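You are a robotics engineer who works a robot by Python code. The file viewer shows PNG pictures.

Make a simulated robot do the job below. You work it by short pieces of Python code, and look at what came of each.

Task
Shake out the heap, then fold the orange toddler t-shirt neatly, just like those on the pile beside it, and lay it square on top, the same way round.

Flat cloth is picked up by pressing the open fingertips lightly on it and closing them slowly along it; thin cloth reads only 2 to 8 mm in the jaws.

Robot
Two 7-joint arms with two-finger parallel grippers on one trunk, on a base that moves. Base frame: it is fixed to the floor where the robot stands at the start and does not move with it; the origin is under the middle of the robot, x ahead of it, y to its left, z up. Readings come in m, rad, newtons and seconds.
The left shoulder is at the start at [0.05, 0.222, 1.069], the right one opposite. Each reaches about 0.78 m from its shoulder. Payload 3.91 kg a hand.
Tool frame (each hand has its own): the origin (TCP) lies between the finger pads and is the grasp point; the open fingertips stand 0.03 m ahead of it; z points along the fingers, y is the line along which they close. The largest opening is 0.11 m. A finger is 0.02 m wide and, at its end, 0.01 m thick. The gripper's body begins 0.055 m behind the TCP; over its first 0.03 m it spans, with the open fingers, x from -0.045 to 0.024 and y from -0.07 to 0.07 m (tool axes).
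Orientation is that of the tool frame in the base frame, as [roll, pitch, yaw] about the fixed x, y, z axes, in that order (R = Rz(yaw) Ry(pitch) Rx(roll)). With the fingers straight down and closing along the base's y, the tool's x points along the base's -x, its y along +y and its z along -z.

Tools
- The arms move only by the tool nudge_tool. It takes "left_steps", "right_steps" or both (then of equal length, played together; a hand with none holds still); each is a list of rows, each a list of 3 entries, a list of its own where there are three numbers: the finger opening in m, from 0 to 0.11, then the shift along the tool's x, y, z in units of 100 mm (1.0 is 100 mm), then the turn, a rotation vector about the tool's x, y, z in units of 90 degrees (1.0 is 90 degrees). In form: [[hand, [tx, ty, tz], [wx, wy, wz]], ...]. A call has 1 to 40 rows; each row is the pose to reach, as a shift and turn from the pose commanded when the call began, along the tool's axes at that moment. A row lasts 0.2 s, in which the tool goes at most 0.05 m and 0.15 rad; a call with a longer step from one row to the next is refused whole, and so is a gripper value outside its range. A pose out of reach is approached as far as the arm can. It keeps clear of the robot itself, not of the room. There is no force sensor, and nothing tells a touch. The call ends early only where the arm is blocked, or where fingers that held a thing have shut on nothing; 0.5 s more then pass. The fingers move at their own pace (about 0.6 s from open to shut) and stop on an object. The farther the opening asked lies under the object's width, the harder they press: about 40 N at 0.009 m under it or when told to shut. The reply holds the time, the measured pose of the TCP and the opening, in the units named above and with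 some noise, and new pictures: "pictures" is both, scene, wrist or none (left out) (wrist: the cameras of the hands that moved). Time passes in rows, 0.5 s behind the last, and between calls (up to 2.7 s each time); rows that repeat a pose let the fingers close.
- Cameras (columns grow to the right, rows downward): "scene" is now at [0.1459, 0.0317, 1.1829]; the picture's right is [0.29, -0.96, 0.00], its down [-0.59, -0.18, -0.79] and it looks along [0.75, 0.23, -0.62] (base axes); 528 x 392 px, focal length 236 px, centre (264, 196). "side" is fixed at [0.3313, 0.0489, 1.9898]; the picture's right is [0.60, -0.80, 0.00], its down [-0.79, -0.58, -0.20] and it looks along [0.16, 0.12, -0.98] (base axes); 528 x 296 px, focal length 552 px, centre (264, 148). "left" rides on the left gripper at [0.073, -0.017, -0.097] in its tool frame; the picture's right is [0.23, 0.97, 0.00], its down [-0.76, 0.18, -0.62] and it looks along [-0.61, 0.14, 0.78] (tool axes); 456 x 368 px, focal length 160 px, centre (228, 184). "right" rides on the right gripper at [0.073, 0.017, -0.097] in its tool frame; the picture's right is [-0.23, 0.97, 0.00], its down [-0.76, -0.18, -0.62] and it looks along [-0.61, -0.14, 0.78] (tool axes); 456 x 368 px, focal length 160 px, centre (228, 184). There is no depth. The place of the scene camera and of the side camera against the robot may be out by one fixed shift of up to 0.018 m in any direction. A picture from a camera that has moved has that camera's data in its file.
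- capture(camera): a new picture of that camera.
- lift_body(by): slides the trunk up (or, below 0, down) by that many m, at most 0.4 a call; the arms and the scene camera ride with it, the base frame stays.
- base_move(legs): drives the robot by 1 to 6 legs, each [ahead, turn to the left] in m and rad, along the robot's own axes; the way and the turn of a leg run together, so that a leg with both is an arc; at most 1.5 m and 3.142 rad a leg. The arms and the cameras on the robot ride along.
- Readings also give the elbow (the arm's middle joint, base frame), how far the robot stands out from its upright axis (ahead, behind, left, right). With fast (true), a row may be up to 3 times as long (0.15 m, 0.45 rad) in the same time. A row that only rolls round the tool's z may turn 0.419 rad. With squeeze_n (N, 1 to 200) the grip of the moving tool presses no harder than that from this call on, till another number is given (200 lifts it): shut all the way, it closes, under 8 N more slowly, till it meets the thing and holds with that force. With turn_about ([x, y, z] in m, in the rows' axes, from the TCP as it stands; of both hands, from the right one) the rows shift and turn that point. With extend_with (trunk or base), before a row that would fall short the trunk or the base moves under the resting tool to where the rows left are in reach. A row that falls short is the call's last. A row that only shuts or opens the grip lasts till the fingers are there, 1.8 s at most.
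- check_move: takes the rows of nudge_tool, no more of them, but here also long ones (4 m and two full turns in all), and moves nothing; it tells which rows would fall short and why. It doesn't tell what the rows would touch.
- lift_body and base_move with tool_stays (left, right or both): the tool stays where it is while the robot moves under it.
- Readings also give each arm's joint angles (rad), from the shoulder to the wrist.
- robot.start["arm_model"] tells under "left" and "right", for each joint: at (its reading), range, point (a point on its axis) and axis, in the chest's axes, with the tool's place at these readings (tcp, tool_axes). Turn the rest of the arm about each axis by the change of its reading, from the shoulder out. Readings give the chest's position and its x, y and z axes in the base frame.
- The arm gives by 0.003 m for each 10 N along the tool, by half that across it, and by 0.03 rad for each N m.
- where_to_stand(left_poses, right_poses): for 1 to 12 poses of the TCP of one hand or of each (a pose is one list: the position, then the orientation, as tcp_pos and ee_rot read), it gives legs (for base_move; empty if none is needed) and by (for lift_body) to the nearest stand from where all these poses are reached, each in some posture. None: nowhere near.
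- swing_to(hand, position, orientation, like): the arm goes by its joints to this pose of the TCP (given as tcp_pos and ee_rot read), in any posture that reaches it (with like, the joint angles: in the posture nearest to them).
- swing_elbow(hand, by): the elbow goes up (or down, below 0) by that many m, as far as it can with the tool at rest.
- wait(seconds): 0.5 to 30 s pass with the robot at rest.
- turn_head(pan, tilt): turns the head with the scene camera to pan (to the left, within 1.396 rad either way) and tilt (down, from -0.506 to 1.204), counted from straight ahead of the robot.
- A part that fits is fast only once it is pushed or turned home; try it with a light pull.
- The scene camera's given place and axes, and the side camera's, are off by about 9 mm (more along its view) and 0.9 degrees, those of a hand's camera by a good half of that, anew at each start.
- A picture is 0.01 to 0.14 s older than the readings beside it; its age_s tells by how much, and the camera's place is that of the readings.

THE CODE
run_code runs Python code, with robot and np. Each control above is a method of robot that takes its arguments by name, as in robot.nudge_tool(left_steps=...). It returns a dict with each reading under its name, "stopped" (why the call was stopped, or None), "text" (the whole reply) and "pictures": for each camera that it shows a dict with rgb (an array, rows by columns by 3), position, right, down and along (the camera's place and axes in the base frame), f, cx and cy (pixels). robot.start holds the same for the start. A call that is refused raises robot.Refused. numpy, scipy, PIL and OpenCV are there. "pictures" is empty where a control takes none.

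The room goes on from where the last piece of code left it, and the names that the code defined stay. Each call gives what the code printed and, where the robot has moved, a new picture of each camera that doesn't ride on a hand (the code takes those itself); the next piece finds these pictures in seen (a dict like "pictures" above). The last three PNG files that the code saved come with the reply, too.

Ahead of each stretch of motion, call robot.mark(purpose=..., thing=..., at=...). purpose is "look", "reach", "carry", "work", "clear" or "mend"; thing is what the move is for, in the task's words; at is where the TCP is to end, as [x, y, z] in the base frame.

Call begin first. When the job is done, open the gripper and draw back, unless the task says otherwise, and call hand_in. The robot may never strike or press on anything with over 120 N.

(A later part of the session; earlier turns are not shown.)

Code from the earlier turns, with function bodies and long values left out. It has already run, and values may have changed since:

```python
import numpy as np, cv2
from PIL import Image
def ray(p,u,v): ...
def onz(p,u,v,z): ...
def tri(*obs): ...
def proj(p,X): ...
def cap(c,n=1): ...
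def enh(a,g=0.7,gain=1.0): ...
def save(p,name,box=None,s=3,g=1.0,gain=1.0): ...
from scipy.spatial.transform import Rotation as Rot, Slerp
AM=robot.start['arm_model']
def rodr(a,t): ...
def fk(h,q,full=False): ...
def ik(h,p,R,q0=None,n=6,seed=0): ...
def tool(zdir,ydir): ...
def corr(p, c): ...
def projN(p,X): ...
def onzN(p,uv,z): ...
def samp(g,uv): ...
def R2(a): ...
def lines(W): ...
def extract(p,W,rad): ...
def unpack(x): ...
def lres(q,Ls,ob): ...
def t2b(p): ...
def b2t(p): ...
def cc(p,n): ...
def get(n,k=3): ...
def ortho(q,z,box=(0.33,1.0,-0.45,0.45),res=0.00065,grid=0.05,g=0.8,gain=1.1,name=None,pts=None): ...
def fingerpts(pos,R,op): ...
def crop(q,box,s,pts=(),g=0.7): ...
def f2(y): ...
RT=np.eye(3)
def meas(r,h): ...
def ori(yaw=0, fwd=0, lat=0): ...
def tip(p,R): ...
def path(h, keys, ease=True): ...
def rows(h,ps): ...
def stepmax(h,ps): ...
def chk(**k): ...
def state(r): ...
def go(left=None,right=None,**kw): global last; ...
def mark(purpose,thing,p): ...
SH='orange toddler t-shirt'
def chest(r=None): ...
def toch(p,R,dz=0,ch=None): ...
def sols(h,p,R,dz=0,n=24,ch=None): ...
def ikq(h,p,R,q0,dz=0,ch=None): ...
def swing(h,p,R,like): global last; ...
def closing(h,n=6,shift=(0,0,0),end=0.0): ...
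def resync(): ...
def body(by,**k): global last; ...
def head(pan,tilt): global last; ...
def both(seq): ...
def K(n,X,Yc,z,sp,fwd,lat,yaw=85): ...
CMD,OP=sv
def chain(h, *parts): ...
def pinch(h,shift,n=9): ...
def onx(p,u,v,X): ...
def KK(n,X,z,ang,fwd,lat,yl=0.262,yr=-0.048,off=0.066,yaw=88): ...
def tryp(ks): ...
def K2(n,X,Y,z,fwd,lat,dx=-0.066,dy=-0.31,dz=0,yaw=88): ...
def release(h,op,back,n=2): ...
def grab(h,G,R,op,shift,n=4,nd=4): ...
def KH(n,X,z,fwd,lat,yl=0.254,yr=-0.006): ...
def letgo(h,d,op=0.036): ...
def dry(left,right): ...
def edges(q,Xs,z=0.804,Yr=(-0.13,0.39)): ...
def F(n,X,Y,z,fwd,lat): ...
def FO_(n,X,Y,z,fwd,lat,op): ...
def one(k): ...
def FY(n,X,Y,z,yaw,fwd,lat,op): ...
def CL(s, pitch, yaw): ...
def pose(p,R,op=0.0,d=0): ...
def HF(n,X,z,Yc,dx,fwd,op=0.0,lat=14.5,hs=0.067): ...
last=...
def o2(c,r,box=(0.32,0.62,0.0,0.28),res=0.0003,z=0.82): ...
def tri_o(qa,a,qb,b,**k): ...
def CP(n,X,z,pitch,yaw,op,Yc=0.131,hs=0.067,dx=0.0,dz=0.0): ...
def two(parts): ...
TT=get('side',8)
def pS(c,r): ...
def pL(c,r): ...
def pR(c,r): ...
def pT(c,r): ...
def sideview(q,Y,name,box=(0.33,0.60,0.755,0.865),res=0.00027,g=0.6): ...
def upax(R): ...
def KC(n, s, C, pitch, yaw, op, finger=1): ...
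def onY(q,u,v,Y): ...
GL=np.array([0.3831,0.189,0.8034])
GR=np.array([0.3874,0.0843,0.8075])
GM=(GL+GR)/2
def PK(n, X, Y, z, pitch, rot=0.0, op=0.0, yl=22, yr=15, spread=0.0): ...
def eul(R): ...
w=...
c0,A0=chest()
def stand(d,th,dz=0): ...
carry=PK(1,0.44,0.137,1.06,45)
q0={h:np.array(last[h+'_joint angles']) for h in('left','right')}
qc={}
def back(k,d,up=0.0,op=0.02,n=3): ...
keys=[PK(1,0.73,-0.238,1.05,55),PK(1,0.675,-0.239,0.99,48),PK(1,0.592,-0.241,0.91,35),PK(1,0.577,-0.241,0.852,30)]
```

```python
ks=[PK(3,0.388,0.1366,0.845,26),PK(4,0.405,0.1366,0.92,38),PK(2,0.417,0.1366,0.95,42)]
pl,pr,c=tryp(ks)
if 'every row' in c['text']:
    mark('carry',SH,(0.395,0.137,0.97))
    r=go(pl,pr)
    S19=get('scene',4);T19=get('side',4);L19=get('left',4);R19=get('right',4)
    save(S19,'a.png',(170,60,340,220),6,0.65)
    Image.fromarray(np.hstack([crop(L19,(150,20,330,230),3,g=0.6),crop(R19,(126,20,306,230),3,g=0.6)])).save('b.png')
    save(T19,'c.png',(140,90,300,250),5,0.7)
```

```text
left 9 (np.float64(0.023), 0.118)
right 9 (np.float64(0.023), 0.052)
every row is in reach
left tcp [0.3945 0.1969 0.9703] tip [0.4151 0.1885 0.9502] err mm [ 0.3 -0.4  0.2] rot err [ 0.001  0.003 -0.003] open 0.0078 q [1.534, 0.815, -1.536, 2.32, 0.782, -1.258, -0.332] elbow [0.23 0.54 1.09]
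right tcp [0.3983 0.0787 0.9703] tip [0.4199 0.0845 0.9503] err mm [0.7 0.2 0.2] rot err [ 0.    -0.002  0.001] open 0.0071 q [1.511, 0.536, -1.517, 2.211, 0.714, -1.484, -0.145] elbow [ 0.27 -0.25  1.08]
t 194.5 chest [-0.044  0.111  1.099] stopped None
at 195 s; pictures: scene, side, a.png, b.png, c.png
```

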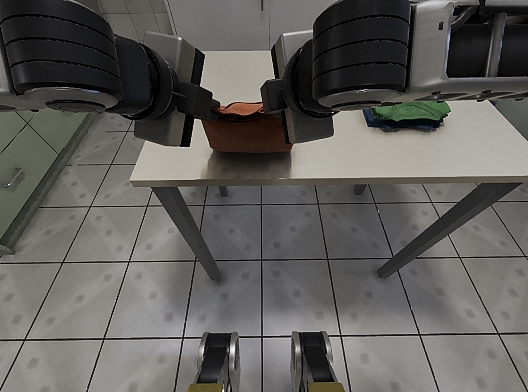

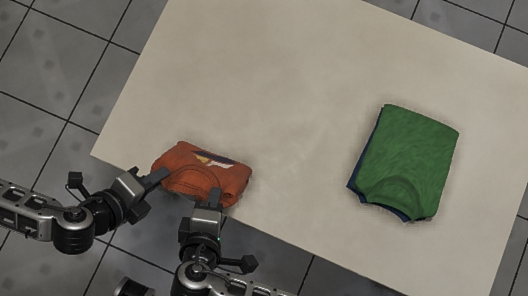

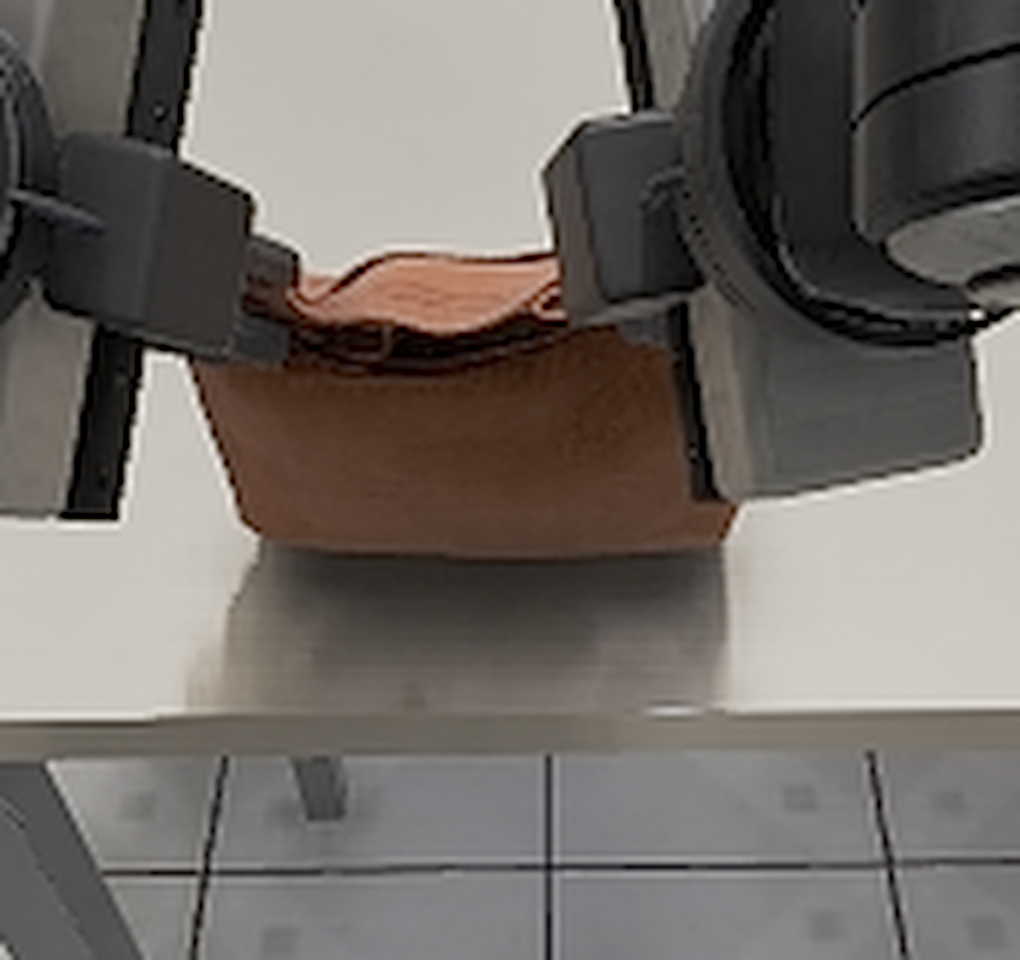

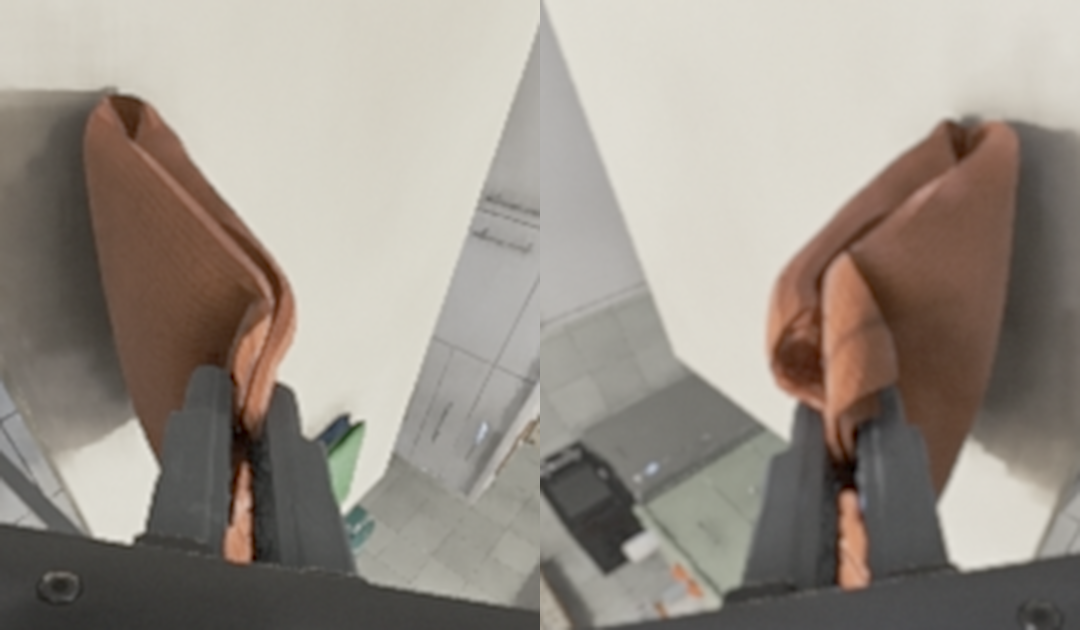

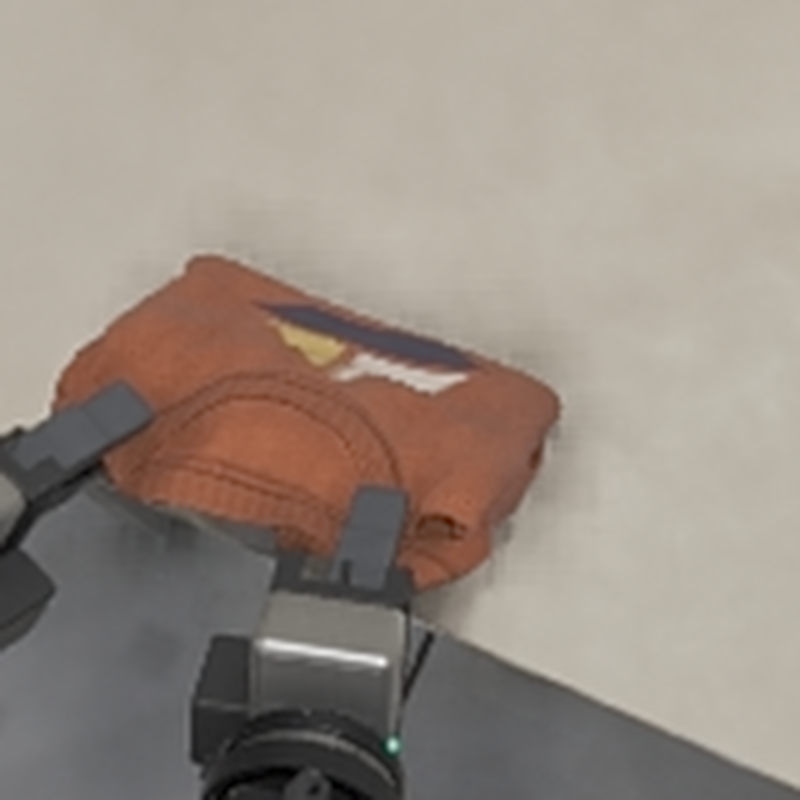

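```python
ks=[PK(6,0.47,0.13,1.075,50)]
pl,pr,c=tryp(ks)
if 'every row' in c['text']:
    mark('carry',SH,(0.60,-0.14,1.10))
    r=go(pl,pr)
    L20=get('left',2);R20=get('right',2);S20=get('scene',2)
    Image.fromarray(np.hstack([crop(L20,(120,20,330,230),2.5,g=0.6),crop(R20,(126,20,336,230),2.5,g=0.6)])).save('a.png')
    if not r['stopped'] and min(r['left_opening'],r['right_opening'])>0.006:
        last=robot.base_move(legs=[[0.20,-0.45]]);resync();state(last);print(last['stopped'],last['robot x, y, heading'])
        S21=get('scene',4);T21=get('side',4);L21=get('left',4);R21=get('right',4)
        Image.fromarray(np.hstack([crop(L21,(120,20,330,230),2.5,g=0.6),crop(R21,(126,20,336,230),2.5,g=0.6)])).save('b.png')
```

```text
left 6 (np.float64(0.03), 0.03)
right 6 (np.float64(0.03), 0.03)
every row is in reach
left tcp [0.4495 0.1895 1.0979] tip [0.4673 0.1822 1.0748] err mm [-0.5 -0.1 -0.1] rot err [ 0.002  0.005 -0.004] open 0.0078 q [1.815, 0.649, -1.367, 1.895, 1.333, -1.398, -0.675] elbow [0.25 0.5  1.16]
right tcp [0.4535 0.0726 1.0985] tip [0.4721 0.0776 1.0755] err mm [-0.1 -0.1  0.5] rot err [ 0.002  0.001 -0.002] open 0.0071 q [1.747, 0.459, -1.288, 1.82, 1.194, -1.555, -0.503] elbow [ 0.28 -0.23  1.15]
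t 196.4 chest [-0.044  0.111  1.099] stopped None
left tcp [ 0.6309 -0.0804  1.0979] tip [ 0.6437 -0.0946  1.0749] err mm [0. 0. 0.] rot err [0. 0. 0.] open 0.0078 q [1.815, 0.649, -1.367, 1.894, 1.332, -1.398, -0.674] elbow [0.58 0.29 1.16]
right tcp [ 0.583  -0.1864  1.0977] tip [ 0.6019 -0.19    1.0747] err mm [0. 0. 0.] rot err [0. 0. 0.] open 0.0071 q [1.747, 0.457, -1.29, 1.82, 1.192, -1.555, -0.503] elbow [ 0.29 -0.38  1.15]
t 199.6 chest [0.152 0.066 1.099] stopped None
None [0.1372, 0.1005, -0.23]
at 202 s; pictures: scene, side, a.png, b.png
```

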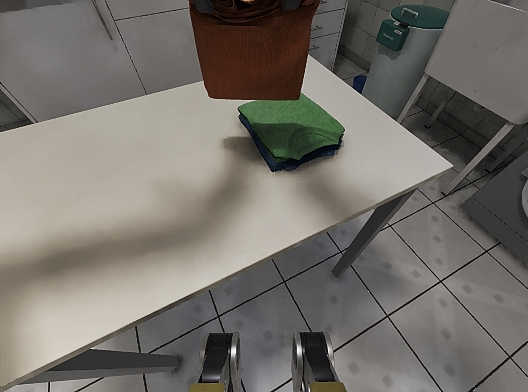

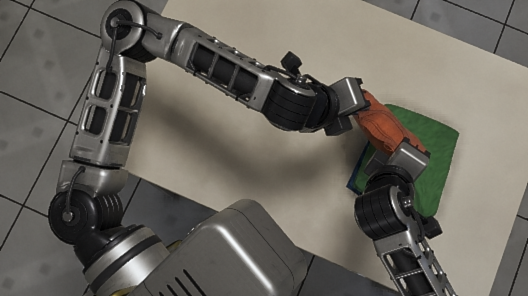

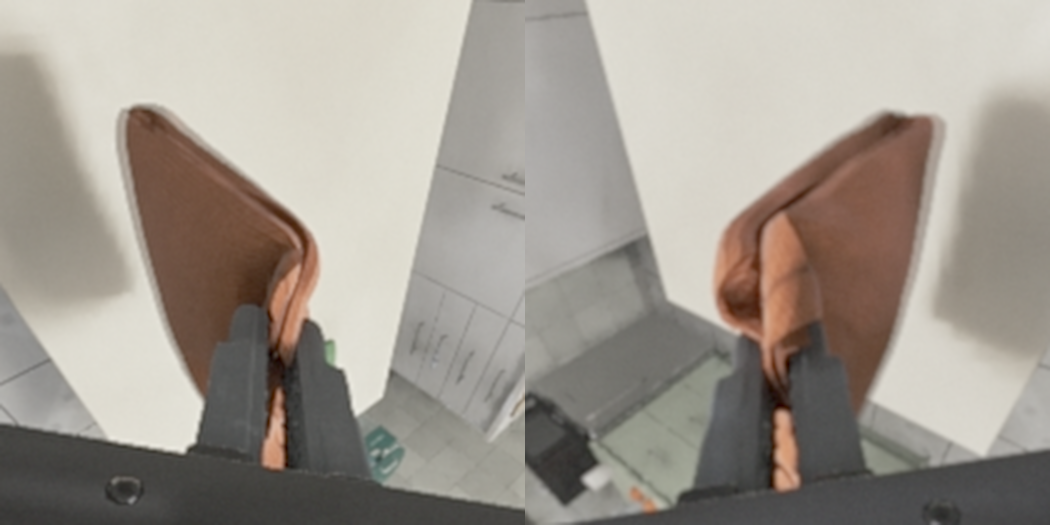

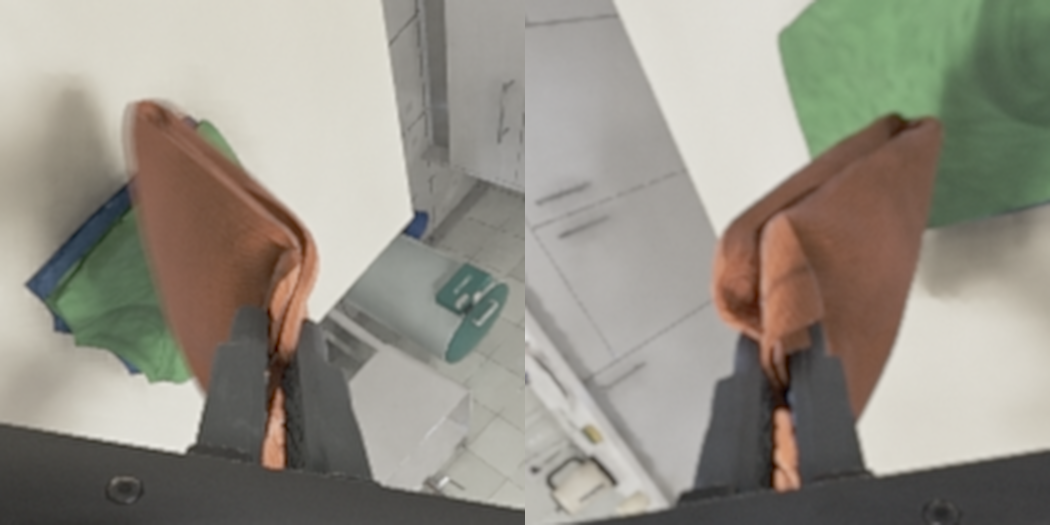

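```python
S22=get('scene',6);T22=get('side',4);L22=get('left',4);R22=get('right',4)
PP=[np.array(p) for p in[(0.742,-0.152,0.84),(0.747,-0.322,0.84),(0.532,-0.197,0.831),(0.536,-0.299,0.831),(0.550,-0.1465,0.81),(0.56,-0.338,0.835),(0.392,-0.509,0.8),(0.972,-0.509,0.8),(0.392,-0.2,0.8),(0.392,0.1,0.8)]]
Image.fromarray(crop(S22,(180,0,470,230),3.6,pts=PP,g=0.7)).save('a.png')
Image.fromarray(np.hstack([crop(L22,(110,30,270,200),3.4,pts=PP,g=0.6),crop(R22,(200,0,360,170),3.4,pts=PP,g=0.6)])).save('b.png')
ortho(S22,0.835,box=(0.48,0.80,-0.40,-0.10),res=0.00035,g=0.65,name='c.png');
```

```text
at 202 s; pictures: a.png, b.png, c.png
```

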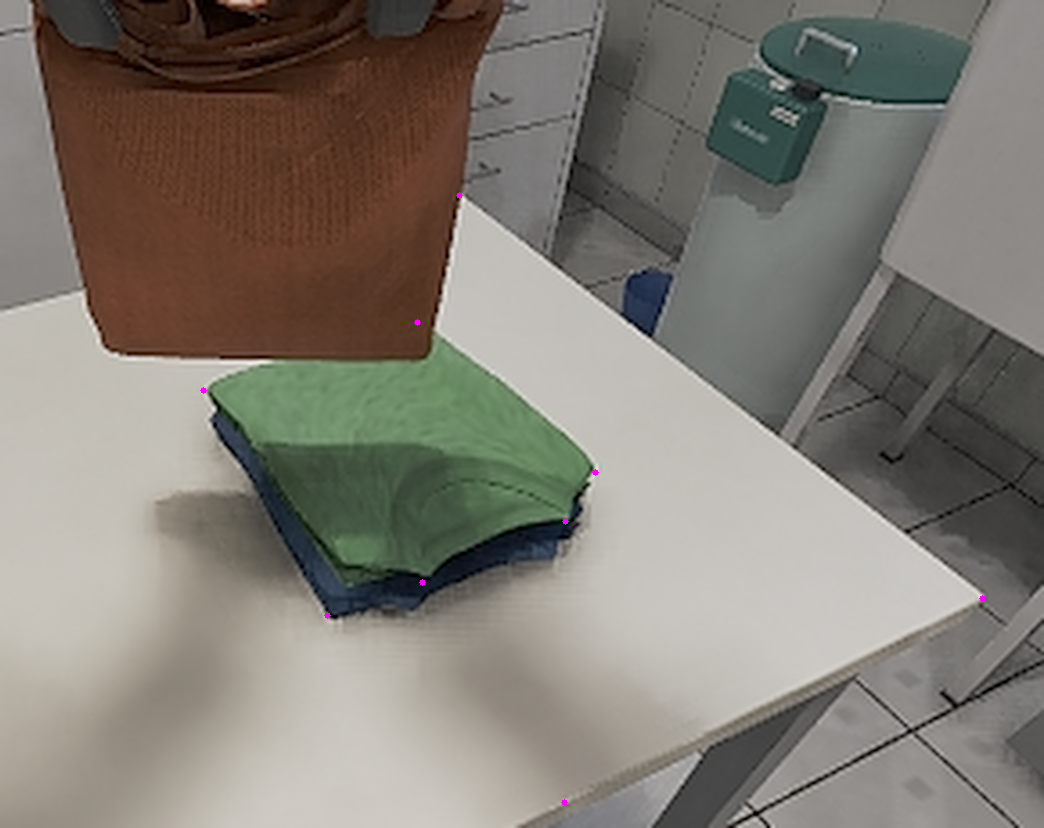

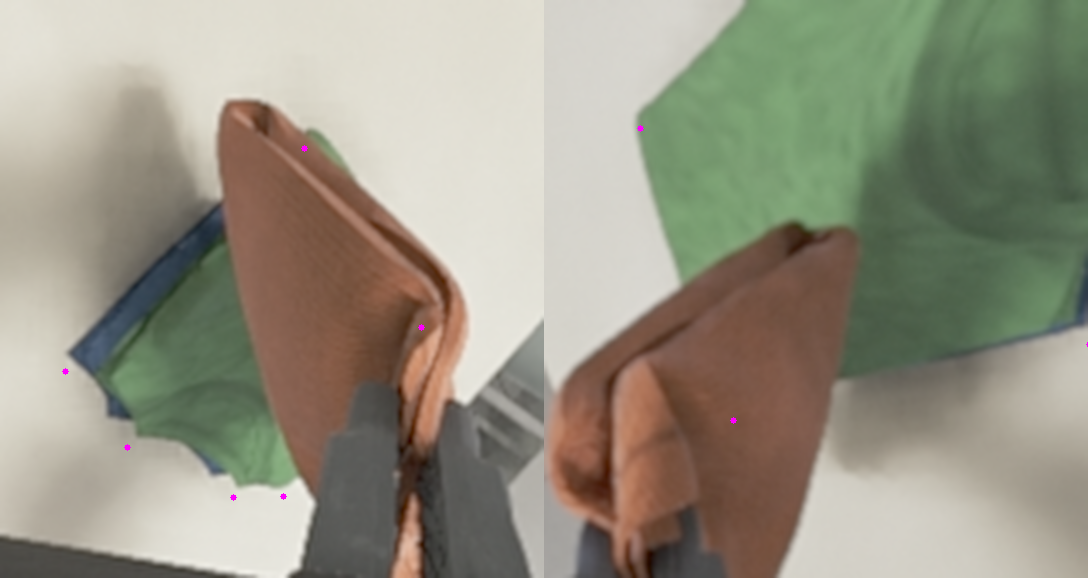

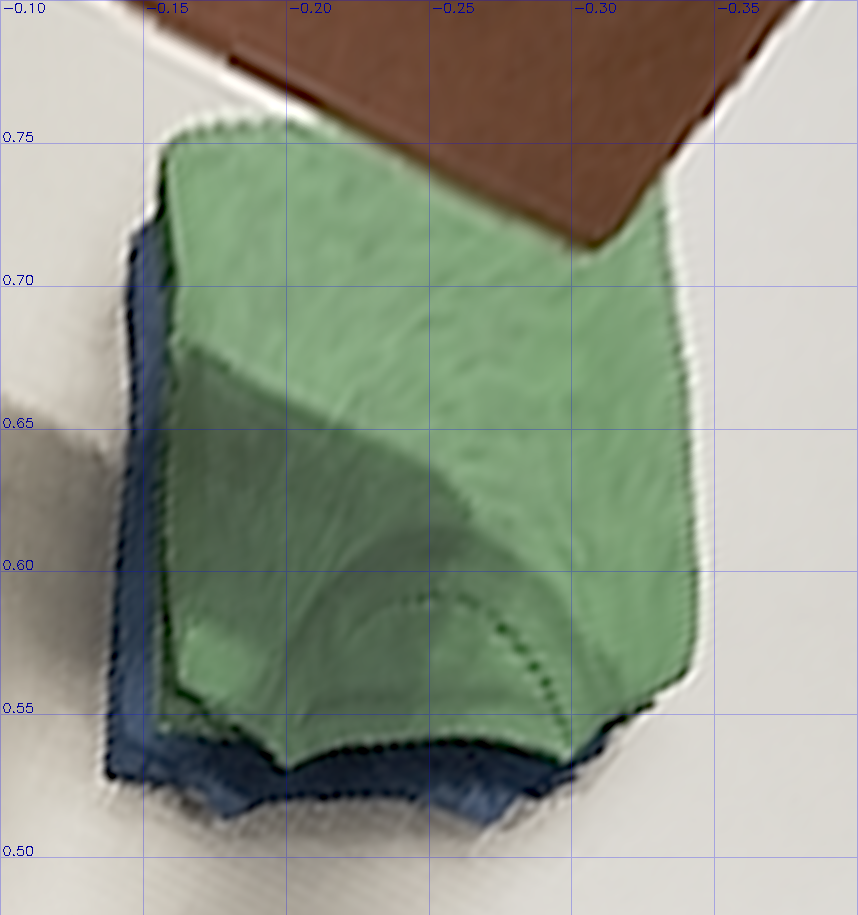

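```python
nl=tri((S22,180+103/3.6,350/3.6),(L22,110+238/3.4,30+100/3.4));nr=tri((S22,180+431/3.6,355/3.6),(R22,200+835/3.4,228/3.4))
print(nl,nr)
tl=CMD['left'][0]+0.03*CMD['left'][1][:,2];tr=CMD['right'][0]+0.03*CMD['right'][1][:,2];m=(tl+tr)/2
ang=np.arctan2(*( (tl-tr)[[0,1]]*[-1,1] ))-np.arctan2(*((GL-GR)[[0,1]]*[-1,1]));print(m,np.degrees(ang),np.linalg.norm(tl-tr),np.linalg.norm((GL-GR)[:2]))
Rz=Rot.from_euler('z',-ang).as_matrix();print(Rz@(nl[0]-m),Rz@(nr[0]-m))
ks=[PK(5,0.690,-0.205,1.072,53,rot=-11),PK(5,0.735,-0.237,1.045,55,rot=-0.5)]
pl,pr,c=tryp(ks)
```

```text
(array([ 0.7062, -0.0828,  0.9087]), [0.0006, 0.0006]) (array([ 0.4971, -0.1867,  0.9876]), [0.0241, 0.0241])
[ 0.62281752 -0.14233104  1.07477944] -26.045048832526472 0.10416962363444561 0.10478826270150679
[ 0.04877616  0.090097   -0.16607944] [-0.09346937 -0.095063   -0.08717944]
left 10 (np.float64(0.02), 0.061)
right 10 (np.float64(0.026), 0.062)
every row is in reach
at 202 s; pictures: scene, side
```

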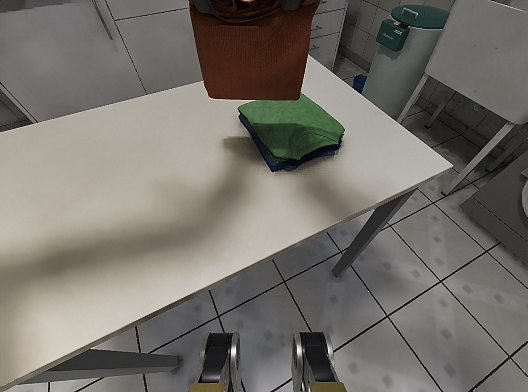

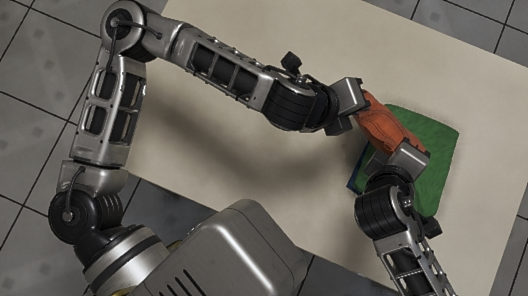

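```python
nr=tri((S22,180+431/3.6,355/3.6),(R22,200+(835-544)/3.4,228/3.4));print(nr,Rz@(nr[0]-m))
print(tri((S22,180+103/3.6,350/3.6),(L22,110+224/3.4,30+108/3.4)),tri((S22,180+431/3.6,355/3.6),(R22,200+(855-544)/3.4,232/3.4)))
ks=[PK(5,0.685,-0.208,1.068,50,rot=-11),PK(5,0.718,-0.2395,1.030,50,rot=-0.5)]
pl,pr,c=tryp(ks)
```

```text
(array([ 0.6122, -0.2394,  0.9144]), [0.0009, 0.0009]) [ 0.03308151 -0.09187343 -0.16037944]
(array([ 0.6986, -0.0803,  0.913 ]), [0.0017, 0.0017]) (array([ 0.6037, -0.2347,  0.9198]), [0.0005, 0.0005])
left 10 (np.float64(0.019), 0.06)
right 10 (np.float64(0.026), 0.061)
every row is in reach
at 202 s; pictures: scene, side
```

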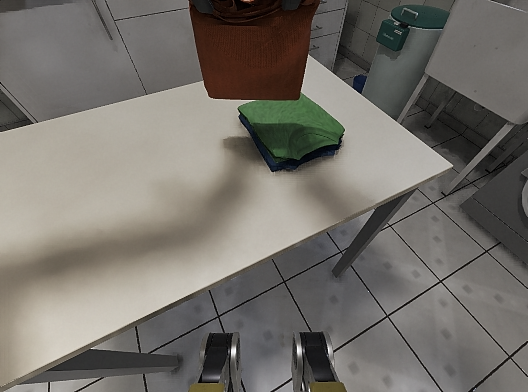

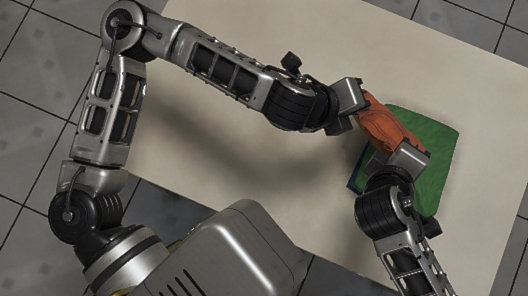

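```python
ks=[PK(5,0.682,-0.208,1.066,50,rot=-9),PK(6,0.714,-0.2425,1.028,50,rot=3)]
pl,pr,c=tryp(ks)
if 'every row' in c['text']:
    mark('carry',SH,(0.695,-0.2425,1.051))
    r=go(pl,pr)
    S23=get('scene',3);T23=get('side',3);L23=get('left',3);R23=get('right',3)
    save(S23,'a.png',(200,20,400,190),5,0.7)
    Image.fromarray(np.hstack([crop(L23,(100,10,280,200),3,g=0.6),crop(R23,(176,10,356,200),3,g=0.6)])).save('b.png')
    ortho(T23,0.845,box=(0.50,0.82,-0.40,-0.08),res=0.00035,g=0.7,name='c.png')
```

```text
left 11 (np.float64(0.019), 0.068)
right 11 (np.float64(0.026), 0.069)
every row is in reach
left tcp [ 0.6906 -0.1844  1.0508] tip [ 0.7088 -0.1907  1.0278] err mm [-0.3 -0.4 -0.2] rot err [ 0.001  0.001 -0.002] open 0.0078 q [1.765, 0.166, -1.522, 1.314, 1.07, -1.487, -0.3] elbow [0.57 0.14 1.16]
right tcp [ 0.7008 -0.3007  1.0512] tip [ 0.7192 -0.2949  1.0282] err mm [ 0.3 -0.1  0.2] rot err [-0.005 -0.    -0.002] open 0.0071 q [1.569, 0.387, -1.18, 1.051, 1.459, -1.215, -1.712] elbow [ 0.31 -0.37  1.11]
t 204.8 chest [0.153 0.066 1.099] stopped None
at 207 s; pictures: scene, side, a.png, b.png, c.png
```

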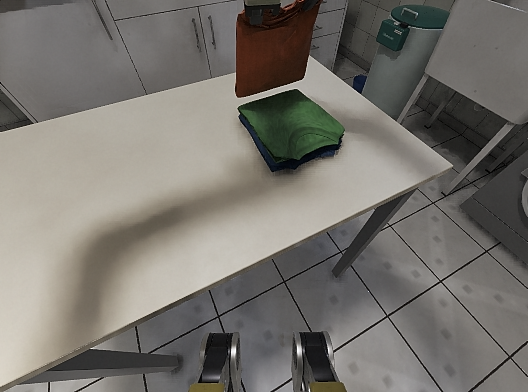

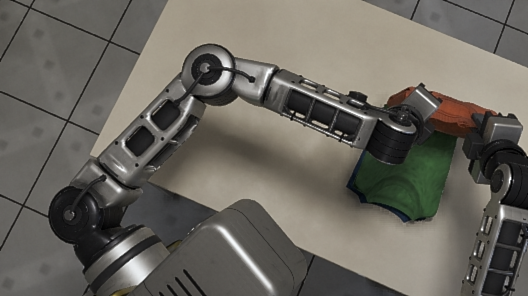

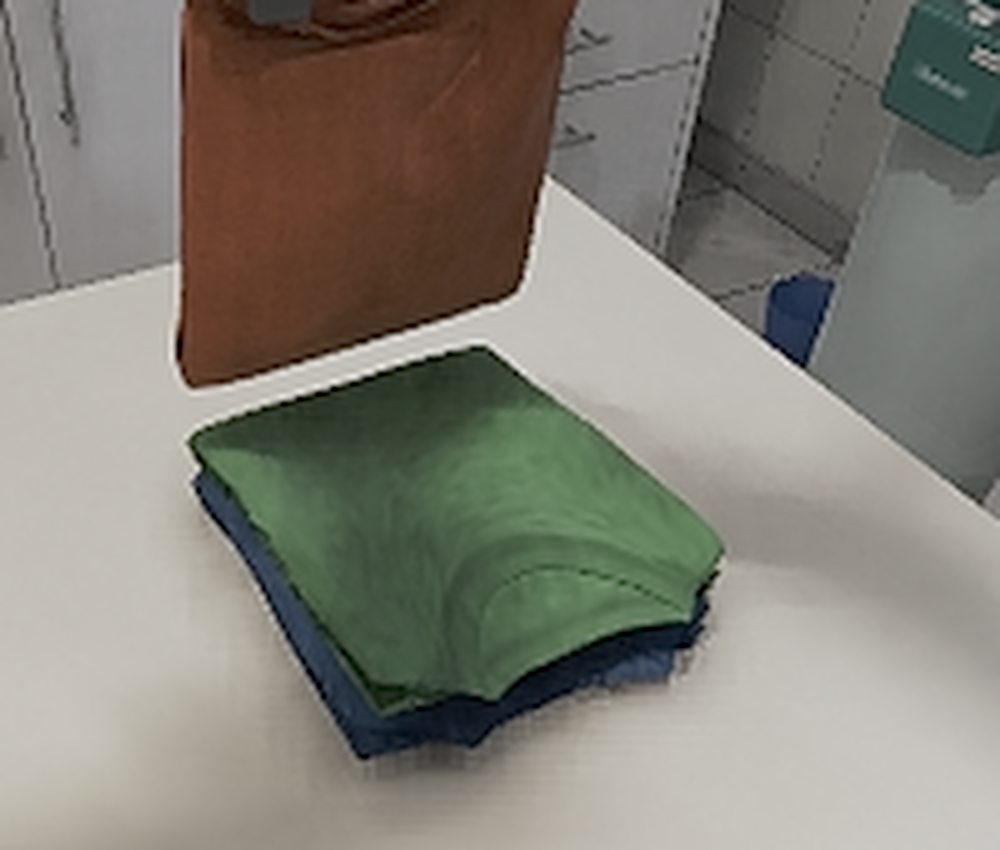

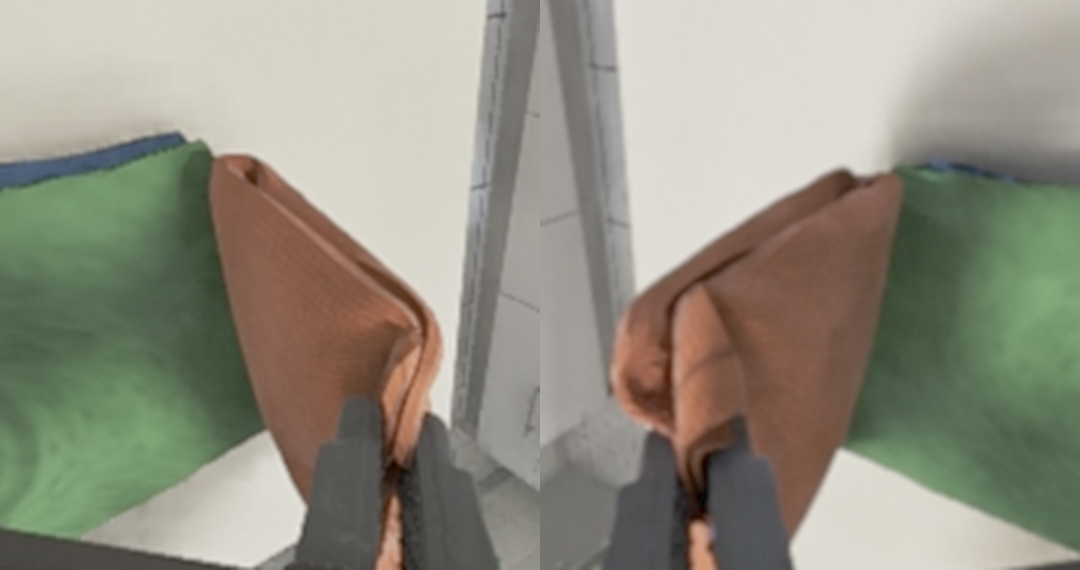

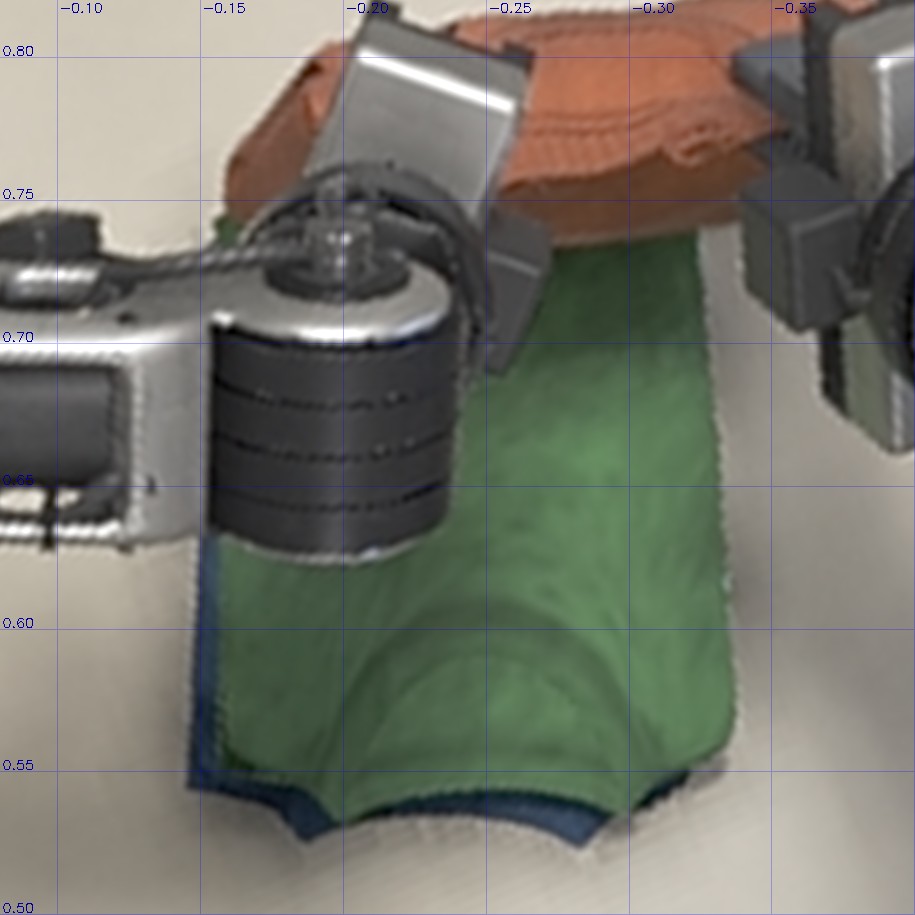

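```python
def sS(c,r): return (S23,200+c/5,20+r/5)
def sL(c,r): return (L23,100+c/3,10+r/3)
def sR(c,r): return (R23,176+(c-540)/3,10+r/3)
print('nose L',tri(sS(186,385),sL(222,156)),tri(sS(177,355),sL(250,157)))
print('nose R',tri(sS(519,293),sR(895,175)))
print('green far L',tri(sS(189,441),sL(200,141)),'far R',tri(sS(487,346),sR(897,168)))
print('green far mid height', tri(sS(189,441),(TT,*proj(TT,np.array([0.745,-0.157,0.835])))),tri(sS(487,346),(TT,*proj(TT,np.array([0.752,-0.326,0.835])))))
print('green neck/shoulder', tri(sS(492,700),(TT,*proj(TT,np.array([0.533,-0.200,0.835])))),tri(sS(692,622),(TT,*proj(TT,np.array([0.537,-0.300,0.835])))),tri(sS(724,552),(TT,*proj(TT,np.array([0.563,-0.338,0.835])))),tri(sS(548,566),(TT,*proj(TT,np.array([0.594,-0.250,0.835])))))
```

```text
nose L (array([ 0.7448, -0.1539,  0.867 ]), [0.0038, 0.0038]) (array([ 0.7532, -0.1541,  0.8774]), [0.0038, 0.0038])
nose R (array([ 0.7387, -0.3353,  0.8703]), [0.0009, 0.0009])
green far L (array([ 0.7488, -0.1538,  0.8351]), [0.0038, 0.0038]) far R (array([ 0.7513, -0.3294,  0.8368]), [0.0, 0.0])
green far mid height (array([ 0.744 , -0.1564,  0.8381]), [0.0003, 0.0003]) (array([ 0.7498, -0.3264,  0.8385]), [0.0016, 0.0016])
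green neck/shoulder (array([ 0.5334, -0.2001,  0.8332]), [0.0002, 0.0002]) (array([ 0.5369, -0.3018,  0.8306]), [0.0011, 0.0011]) (array([ 0.5626, -0.338 ,  0.8358]), [0.0003, 0.0003]) (array([ 0.5884, -0.2535,  0.8418]), [0.0063, 0.0063])
at 207 s; pictures: none, as the robot has not moved
```

```python
ks=[PK(3,0.713,-0.241,1.002,50,rot=5),PK(3,0.680,-0.2405,0.983,48,rot=4),PK(4,0.630,-0.240,0.943,43,rot=2),PK(3,0.598,-0.240,0.901,36,rot=0.5),PK(3,0.583,-0.240,0.870,31,rot=-0.5)]
pl,pr,c=tryp(ks)
if 'every row' in c['text']:
    mark('carry',SH,(0.559,-0.240,0.885))
    r=go(pl,pr)
    S24=get('scene',4);T24=get('side',4);L24=get('left',4);R24=get('right',4)
    save(S24,'a.png',(200,50,400,220),5,0.7)
    Image.fromarray(np.hstack([crop(L24,(150,30,330,220),3,g=0.6),crop(R24,(126,30,306,220),3,g=0.6)])).save('b.png')
    ortho(T24,0.855,box=(0.50,0.82,-0.40,-0.08),res=0.00035,g=0.7,name='c.png')
```

```text
left 16 (np.float64(0.02), 0.042)
right 16 (np.float64(0.02), 0.042)
every row is in reach
left tcp [ 0.5568 -0.1777  0.8858] tip [ 0.5807 -0.1875  0.8704] err mm [-0.7  0.1  0.3] rot err [ 0.001 -0.002  0.003] open 0.0076 q [1.497, 0.051, -1.916, 1.801, 0.442, -1.637, 0.419] elbow [0.56 0.11 1.08]
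right tcp [ 0.5593 -0.2993  0.886 ] tip [ 0.5842 -0.2929  0.8705] err mm [-0.5 -0.5  0.5] rot err [-0.     0.     0.001] open 0.0069 q [0.941, 0.984, -1.199, 1.897, 0.939, -0.51, -1.265] elbow [ 0.13 -0.44  1.01]
t 211.2 chest [0.153 0.066 1.106] stopped None
at 212 s; pictures: scene, side, a.png, b.png, c.png
```

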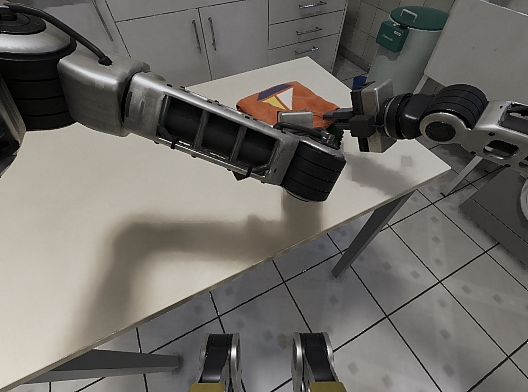

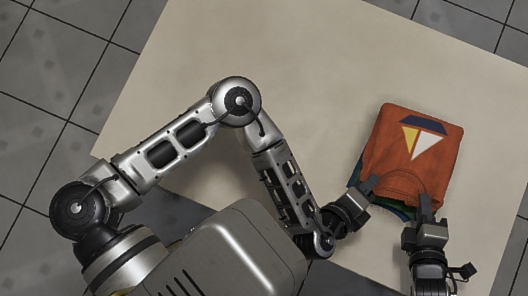

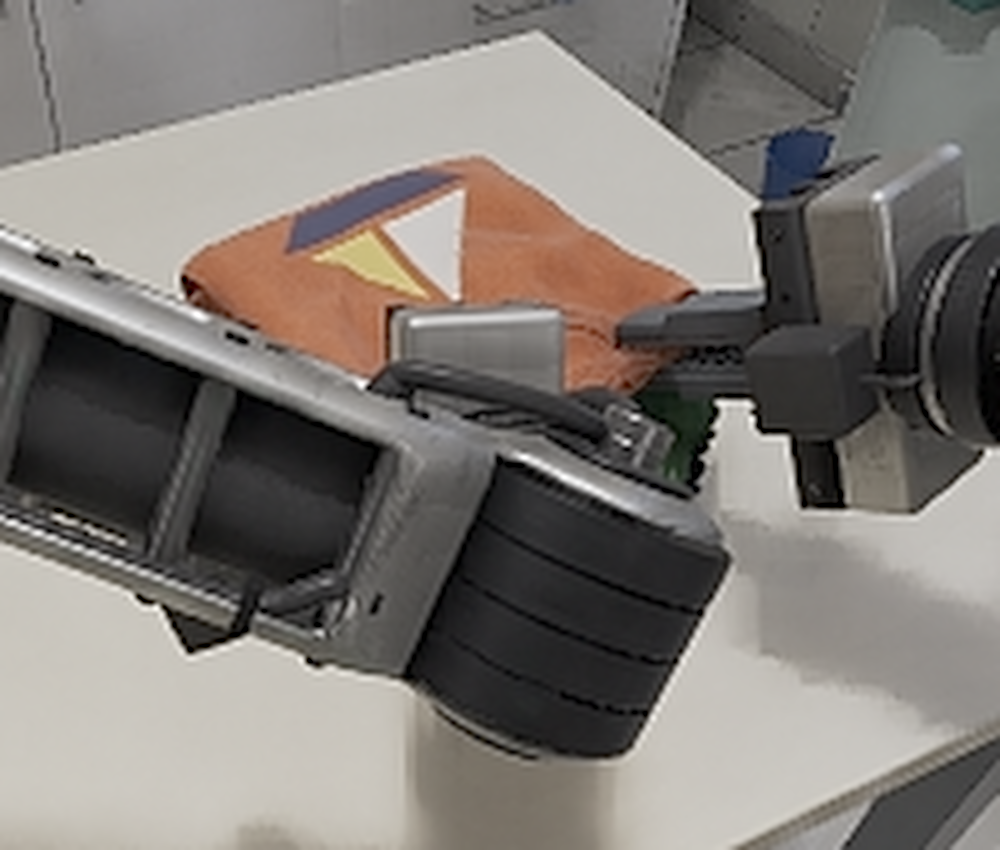

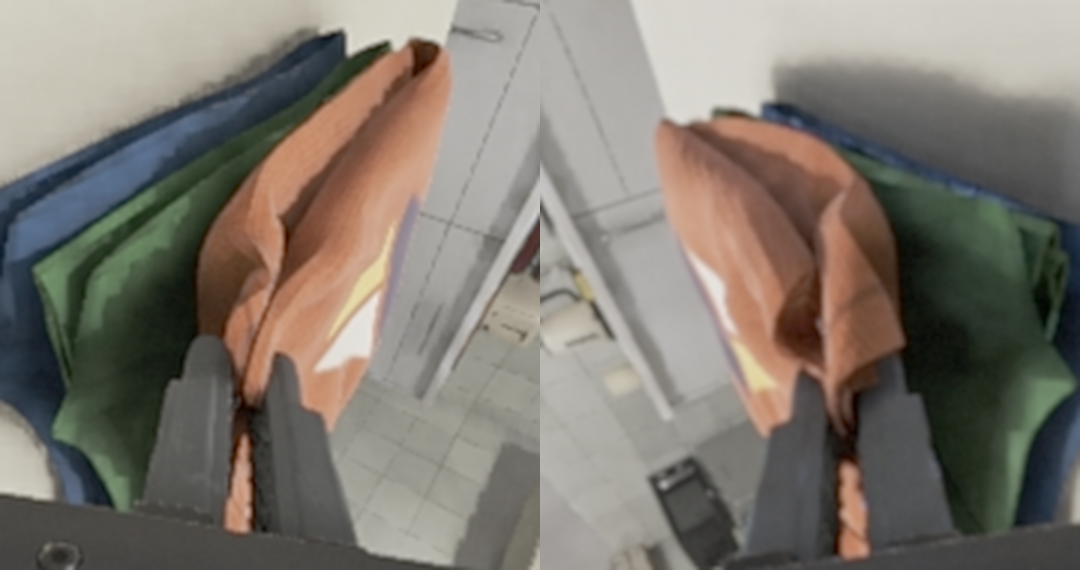

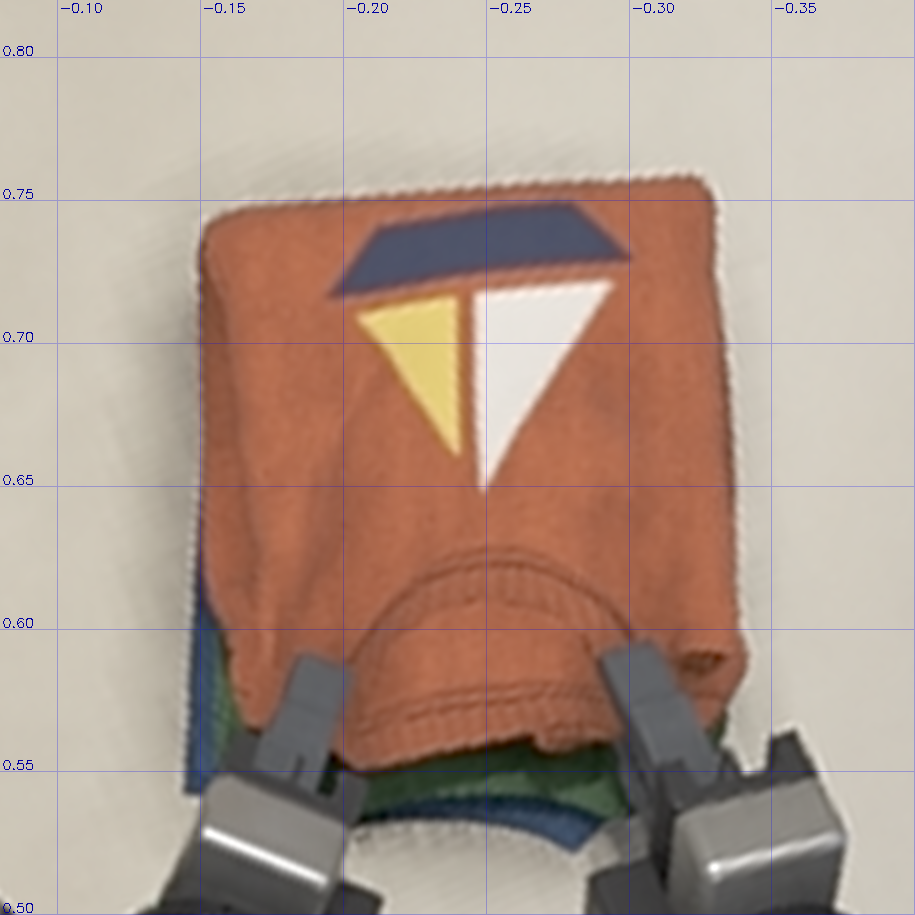

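```python
kf=PK(3,0.573,-0.2405,0.858,24,rot=-2)
def out(k,dl,up,n,op,pitch):
    res=[]
    for s,a,yw in zip((1,-1),k,(22,15)):
        t=a[1]+0.03*a[2][:,2];d=a[2][:,2].copy();d[2]=0;d/=np.linalg.norm(d)
        R=Rot.from_euler('z',-2,degrees=True).as_matrix()@CL(s,pitch,yw);res.append((n,tip(t-dl*d+[0,0,up],R),R,op))
    return tuple(res)
parts=[[kf],('grip',0.02),[out(kf,0.045,0.006,5,0.02,27),out(kf,0.062,0.014,2,0.02,31)]]
pl,pr=two(parts);c=chk(left=pl,right=pr)
```

```text
left 11 (np.float64(0.012), 0.062)
right 11 (np.float64(0.012), 0.062)
every row is in reach
at 212 s; pictures: scene, side
```

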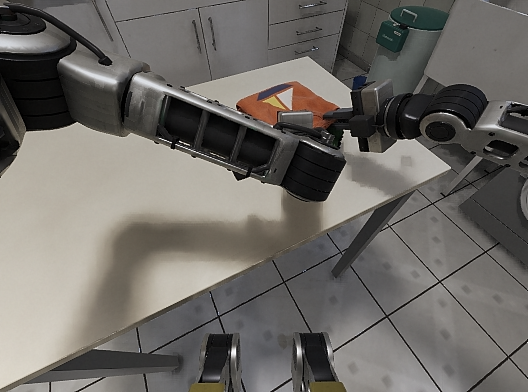

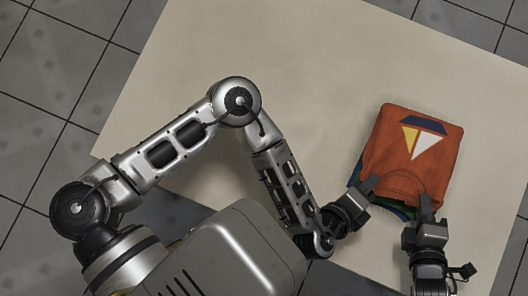

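```python
mark('carry',SH,(0.547,-0.2405,0.870))
r=go(pl[:3],pr[:3])
T25=get('side',2);L25=get('left',2);R25=get('right',2)
if not r['stopped']:
    mark('clear',SH,(0.49,-0.2405,0.887))
    r=go(pl[3:],pr[3:])
    S26=get('scene',4);T26=get('side',6);L26=get('left',4);R26=get('right',4)
    Image.fromarray(np.vstack([np.hstack([crop(L25,(150,30,330,200),3,g=0.6),crop(R25,(126,30,306,200),3,g=0.6)]),np.hstack([crop(L26,(150,30,330,200),3,g=0.6),crop(R26,(126,30,306,200),3,g=0.6)])])).save('a.png')
    save(S26,'b.png',(200,50,400,220),5,0.7)
    ortho(T26,0.855,box=(0.48,0.80,-0.40,-0.08),res=0.00035,g=0.7,name='c.png')
```

```text
left tcp [ 0.5473 -0.176   0.8703] tip [ 0.5723 -0.1872  0.8582] err mm [-0.4  1.   0.1] rot err [-0.001 -0.003 -0.002] open 0.0076 q [1.457, 0.012, -2.016, 1.806, 0.281, -1.686, 0.501] elbow [0.55 0.1  1.06]
right tcp [ 0.5469 -0.2996  0.8707] tip [ 0.5736 -0.2933  0.8584] err mm [ 0.3 -0.5  0.5] rot err [-0.003  0.003  0.005] open 0.0069 q [0.754, 1.009, -1.108, 1.922, 0.703, -0.354, -1.134] elbow [ 0.11 -0.43  0.99]
t 213.2 chest [0.153 0.066 1.106] stopped None
left tcp [ 0.4924 -0.1515  0.8877] tip [ 0.5158 -0.162   0.8722] err mm [-0.2  1.   0.2] rot err [ 0.002 -0.001 -0.004] open 0.0195 q [1.457, 0.003, -1.915, 1.99, 0.426, -1.836, 0.497] elbow [0.55 0.1  1.06]
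right tcp [ 0.4878 -0.313   0.8878] tip [ 0.5129 -0.3071  0.8724] err mm [-0.1 -0.3  0.3] rot err [-0.002 -0.004  0.005] open 0.0199 q [0.801, 1.234, -1.138, 2.112, 0.867, -0.431, -1.176] elbow [ 0.06 -0.44  1.03]
t 215.6 chest [0.153 0.066 1.106] stopped None
at 216 s; pictures: scene, side, a.png, b.png, c.png
```

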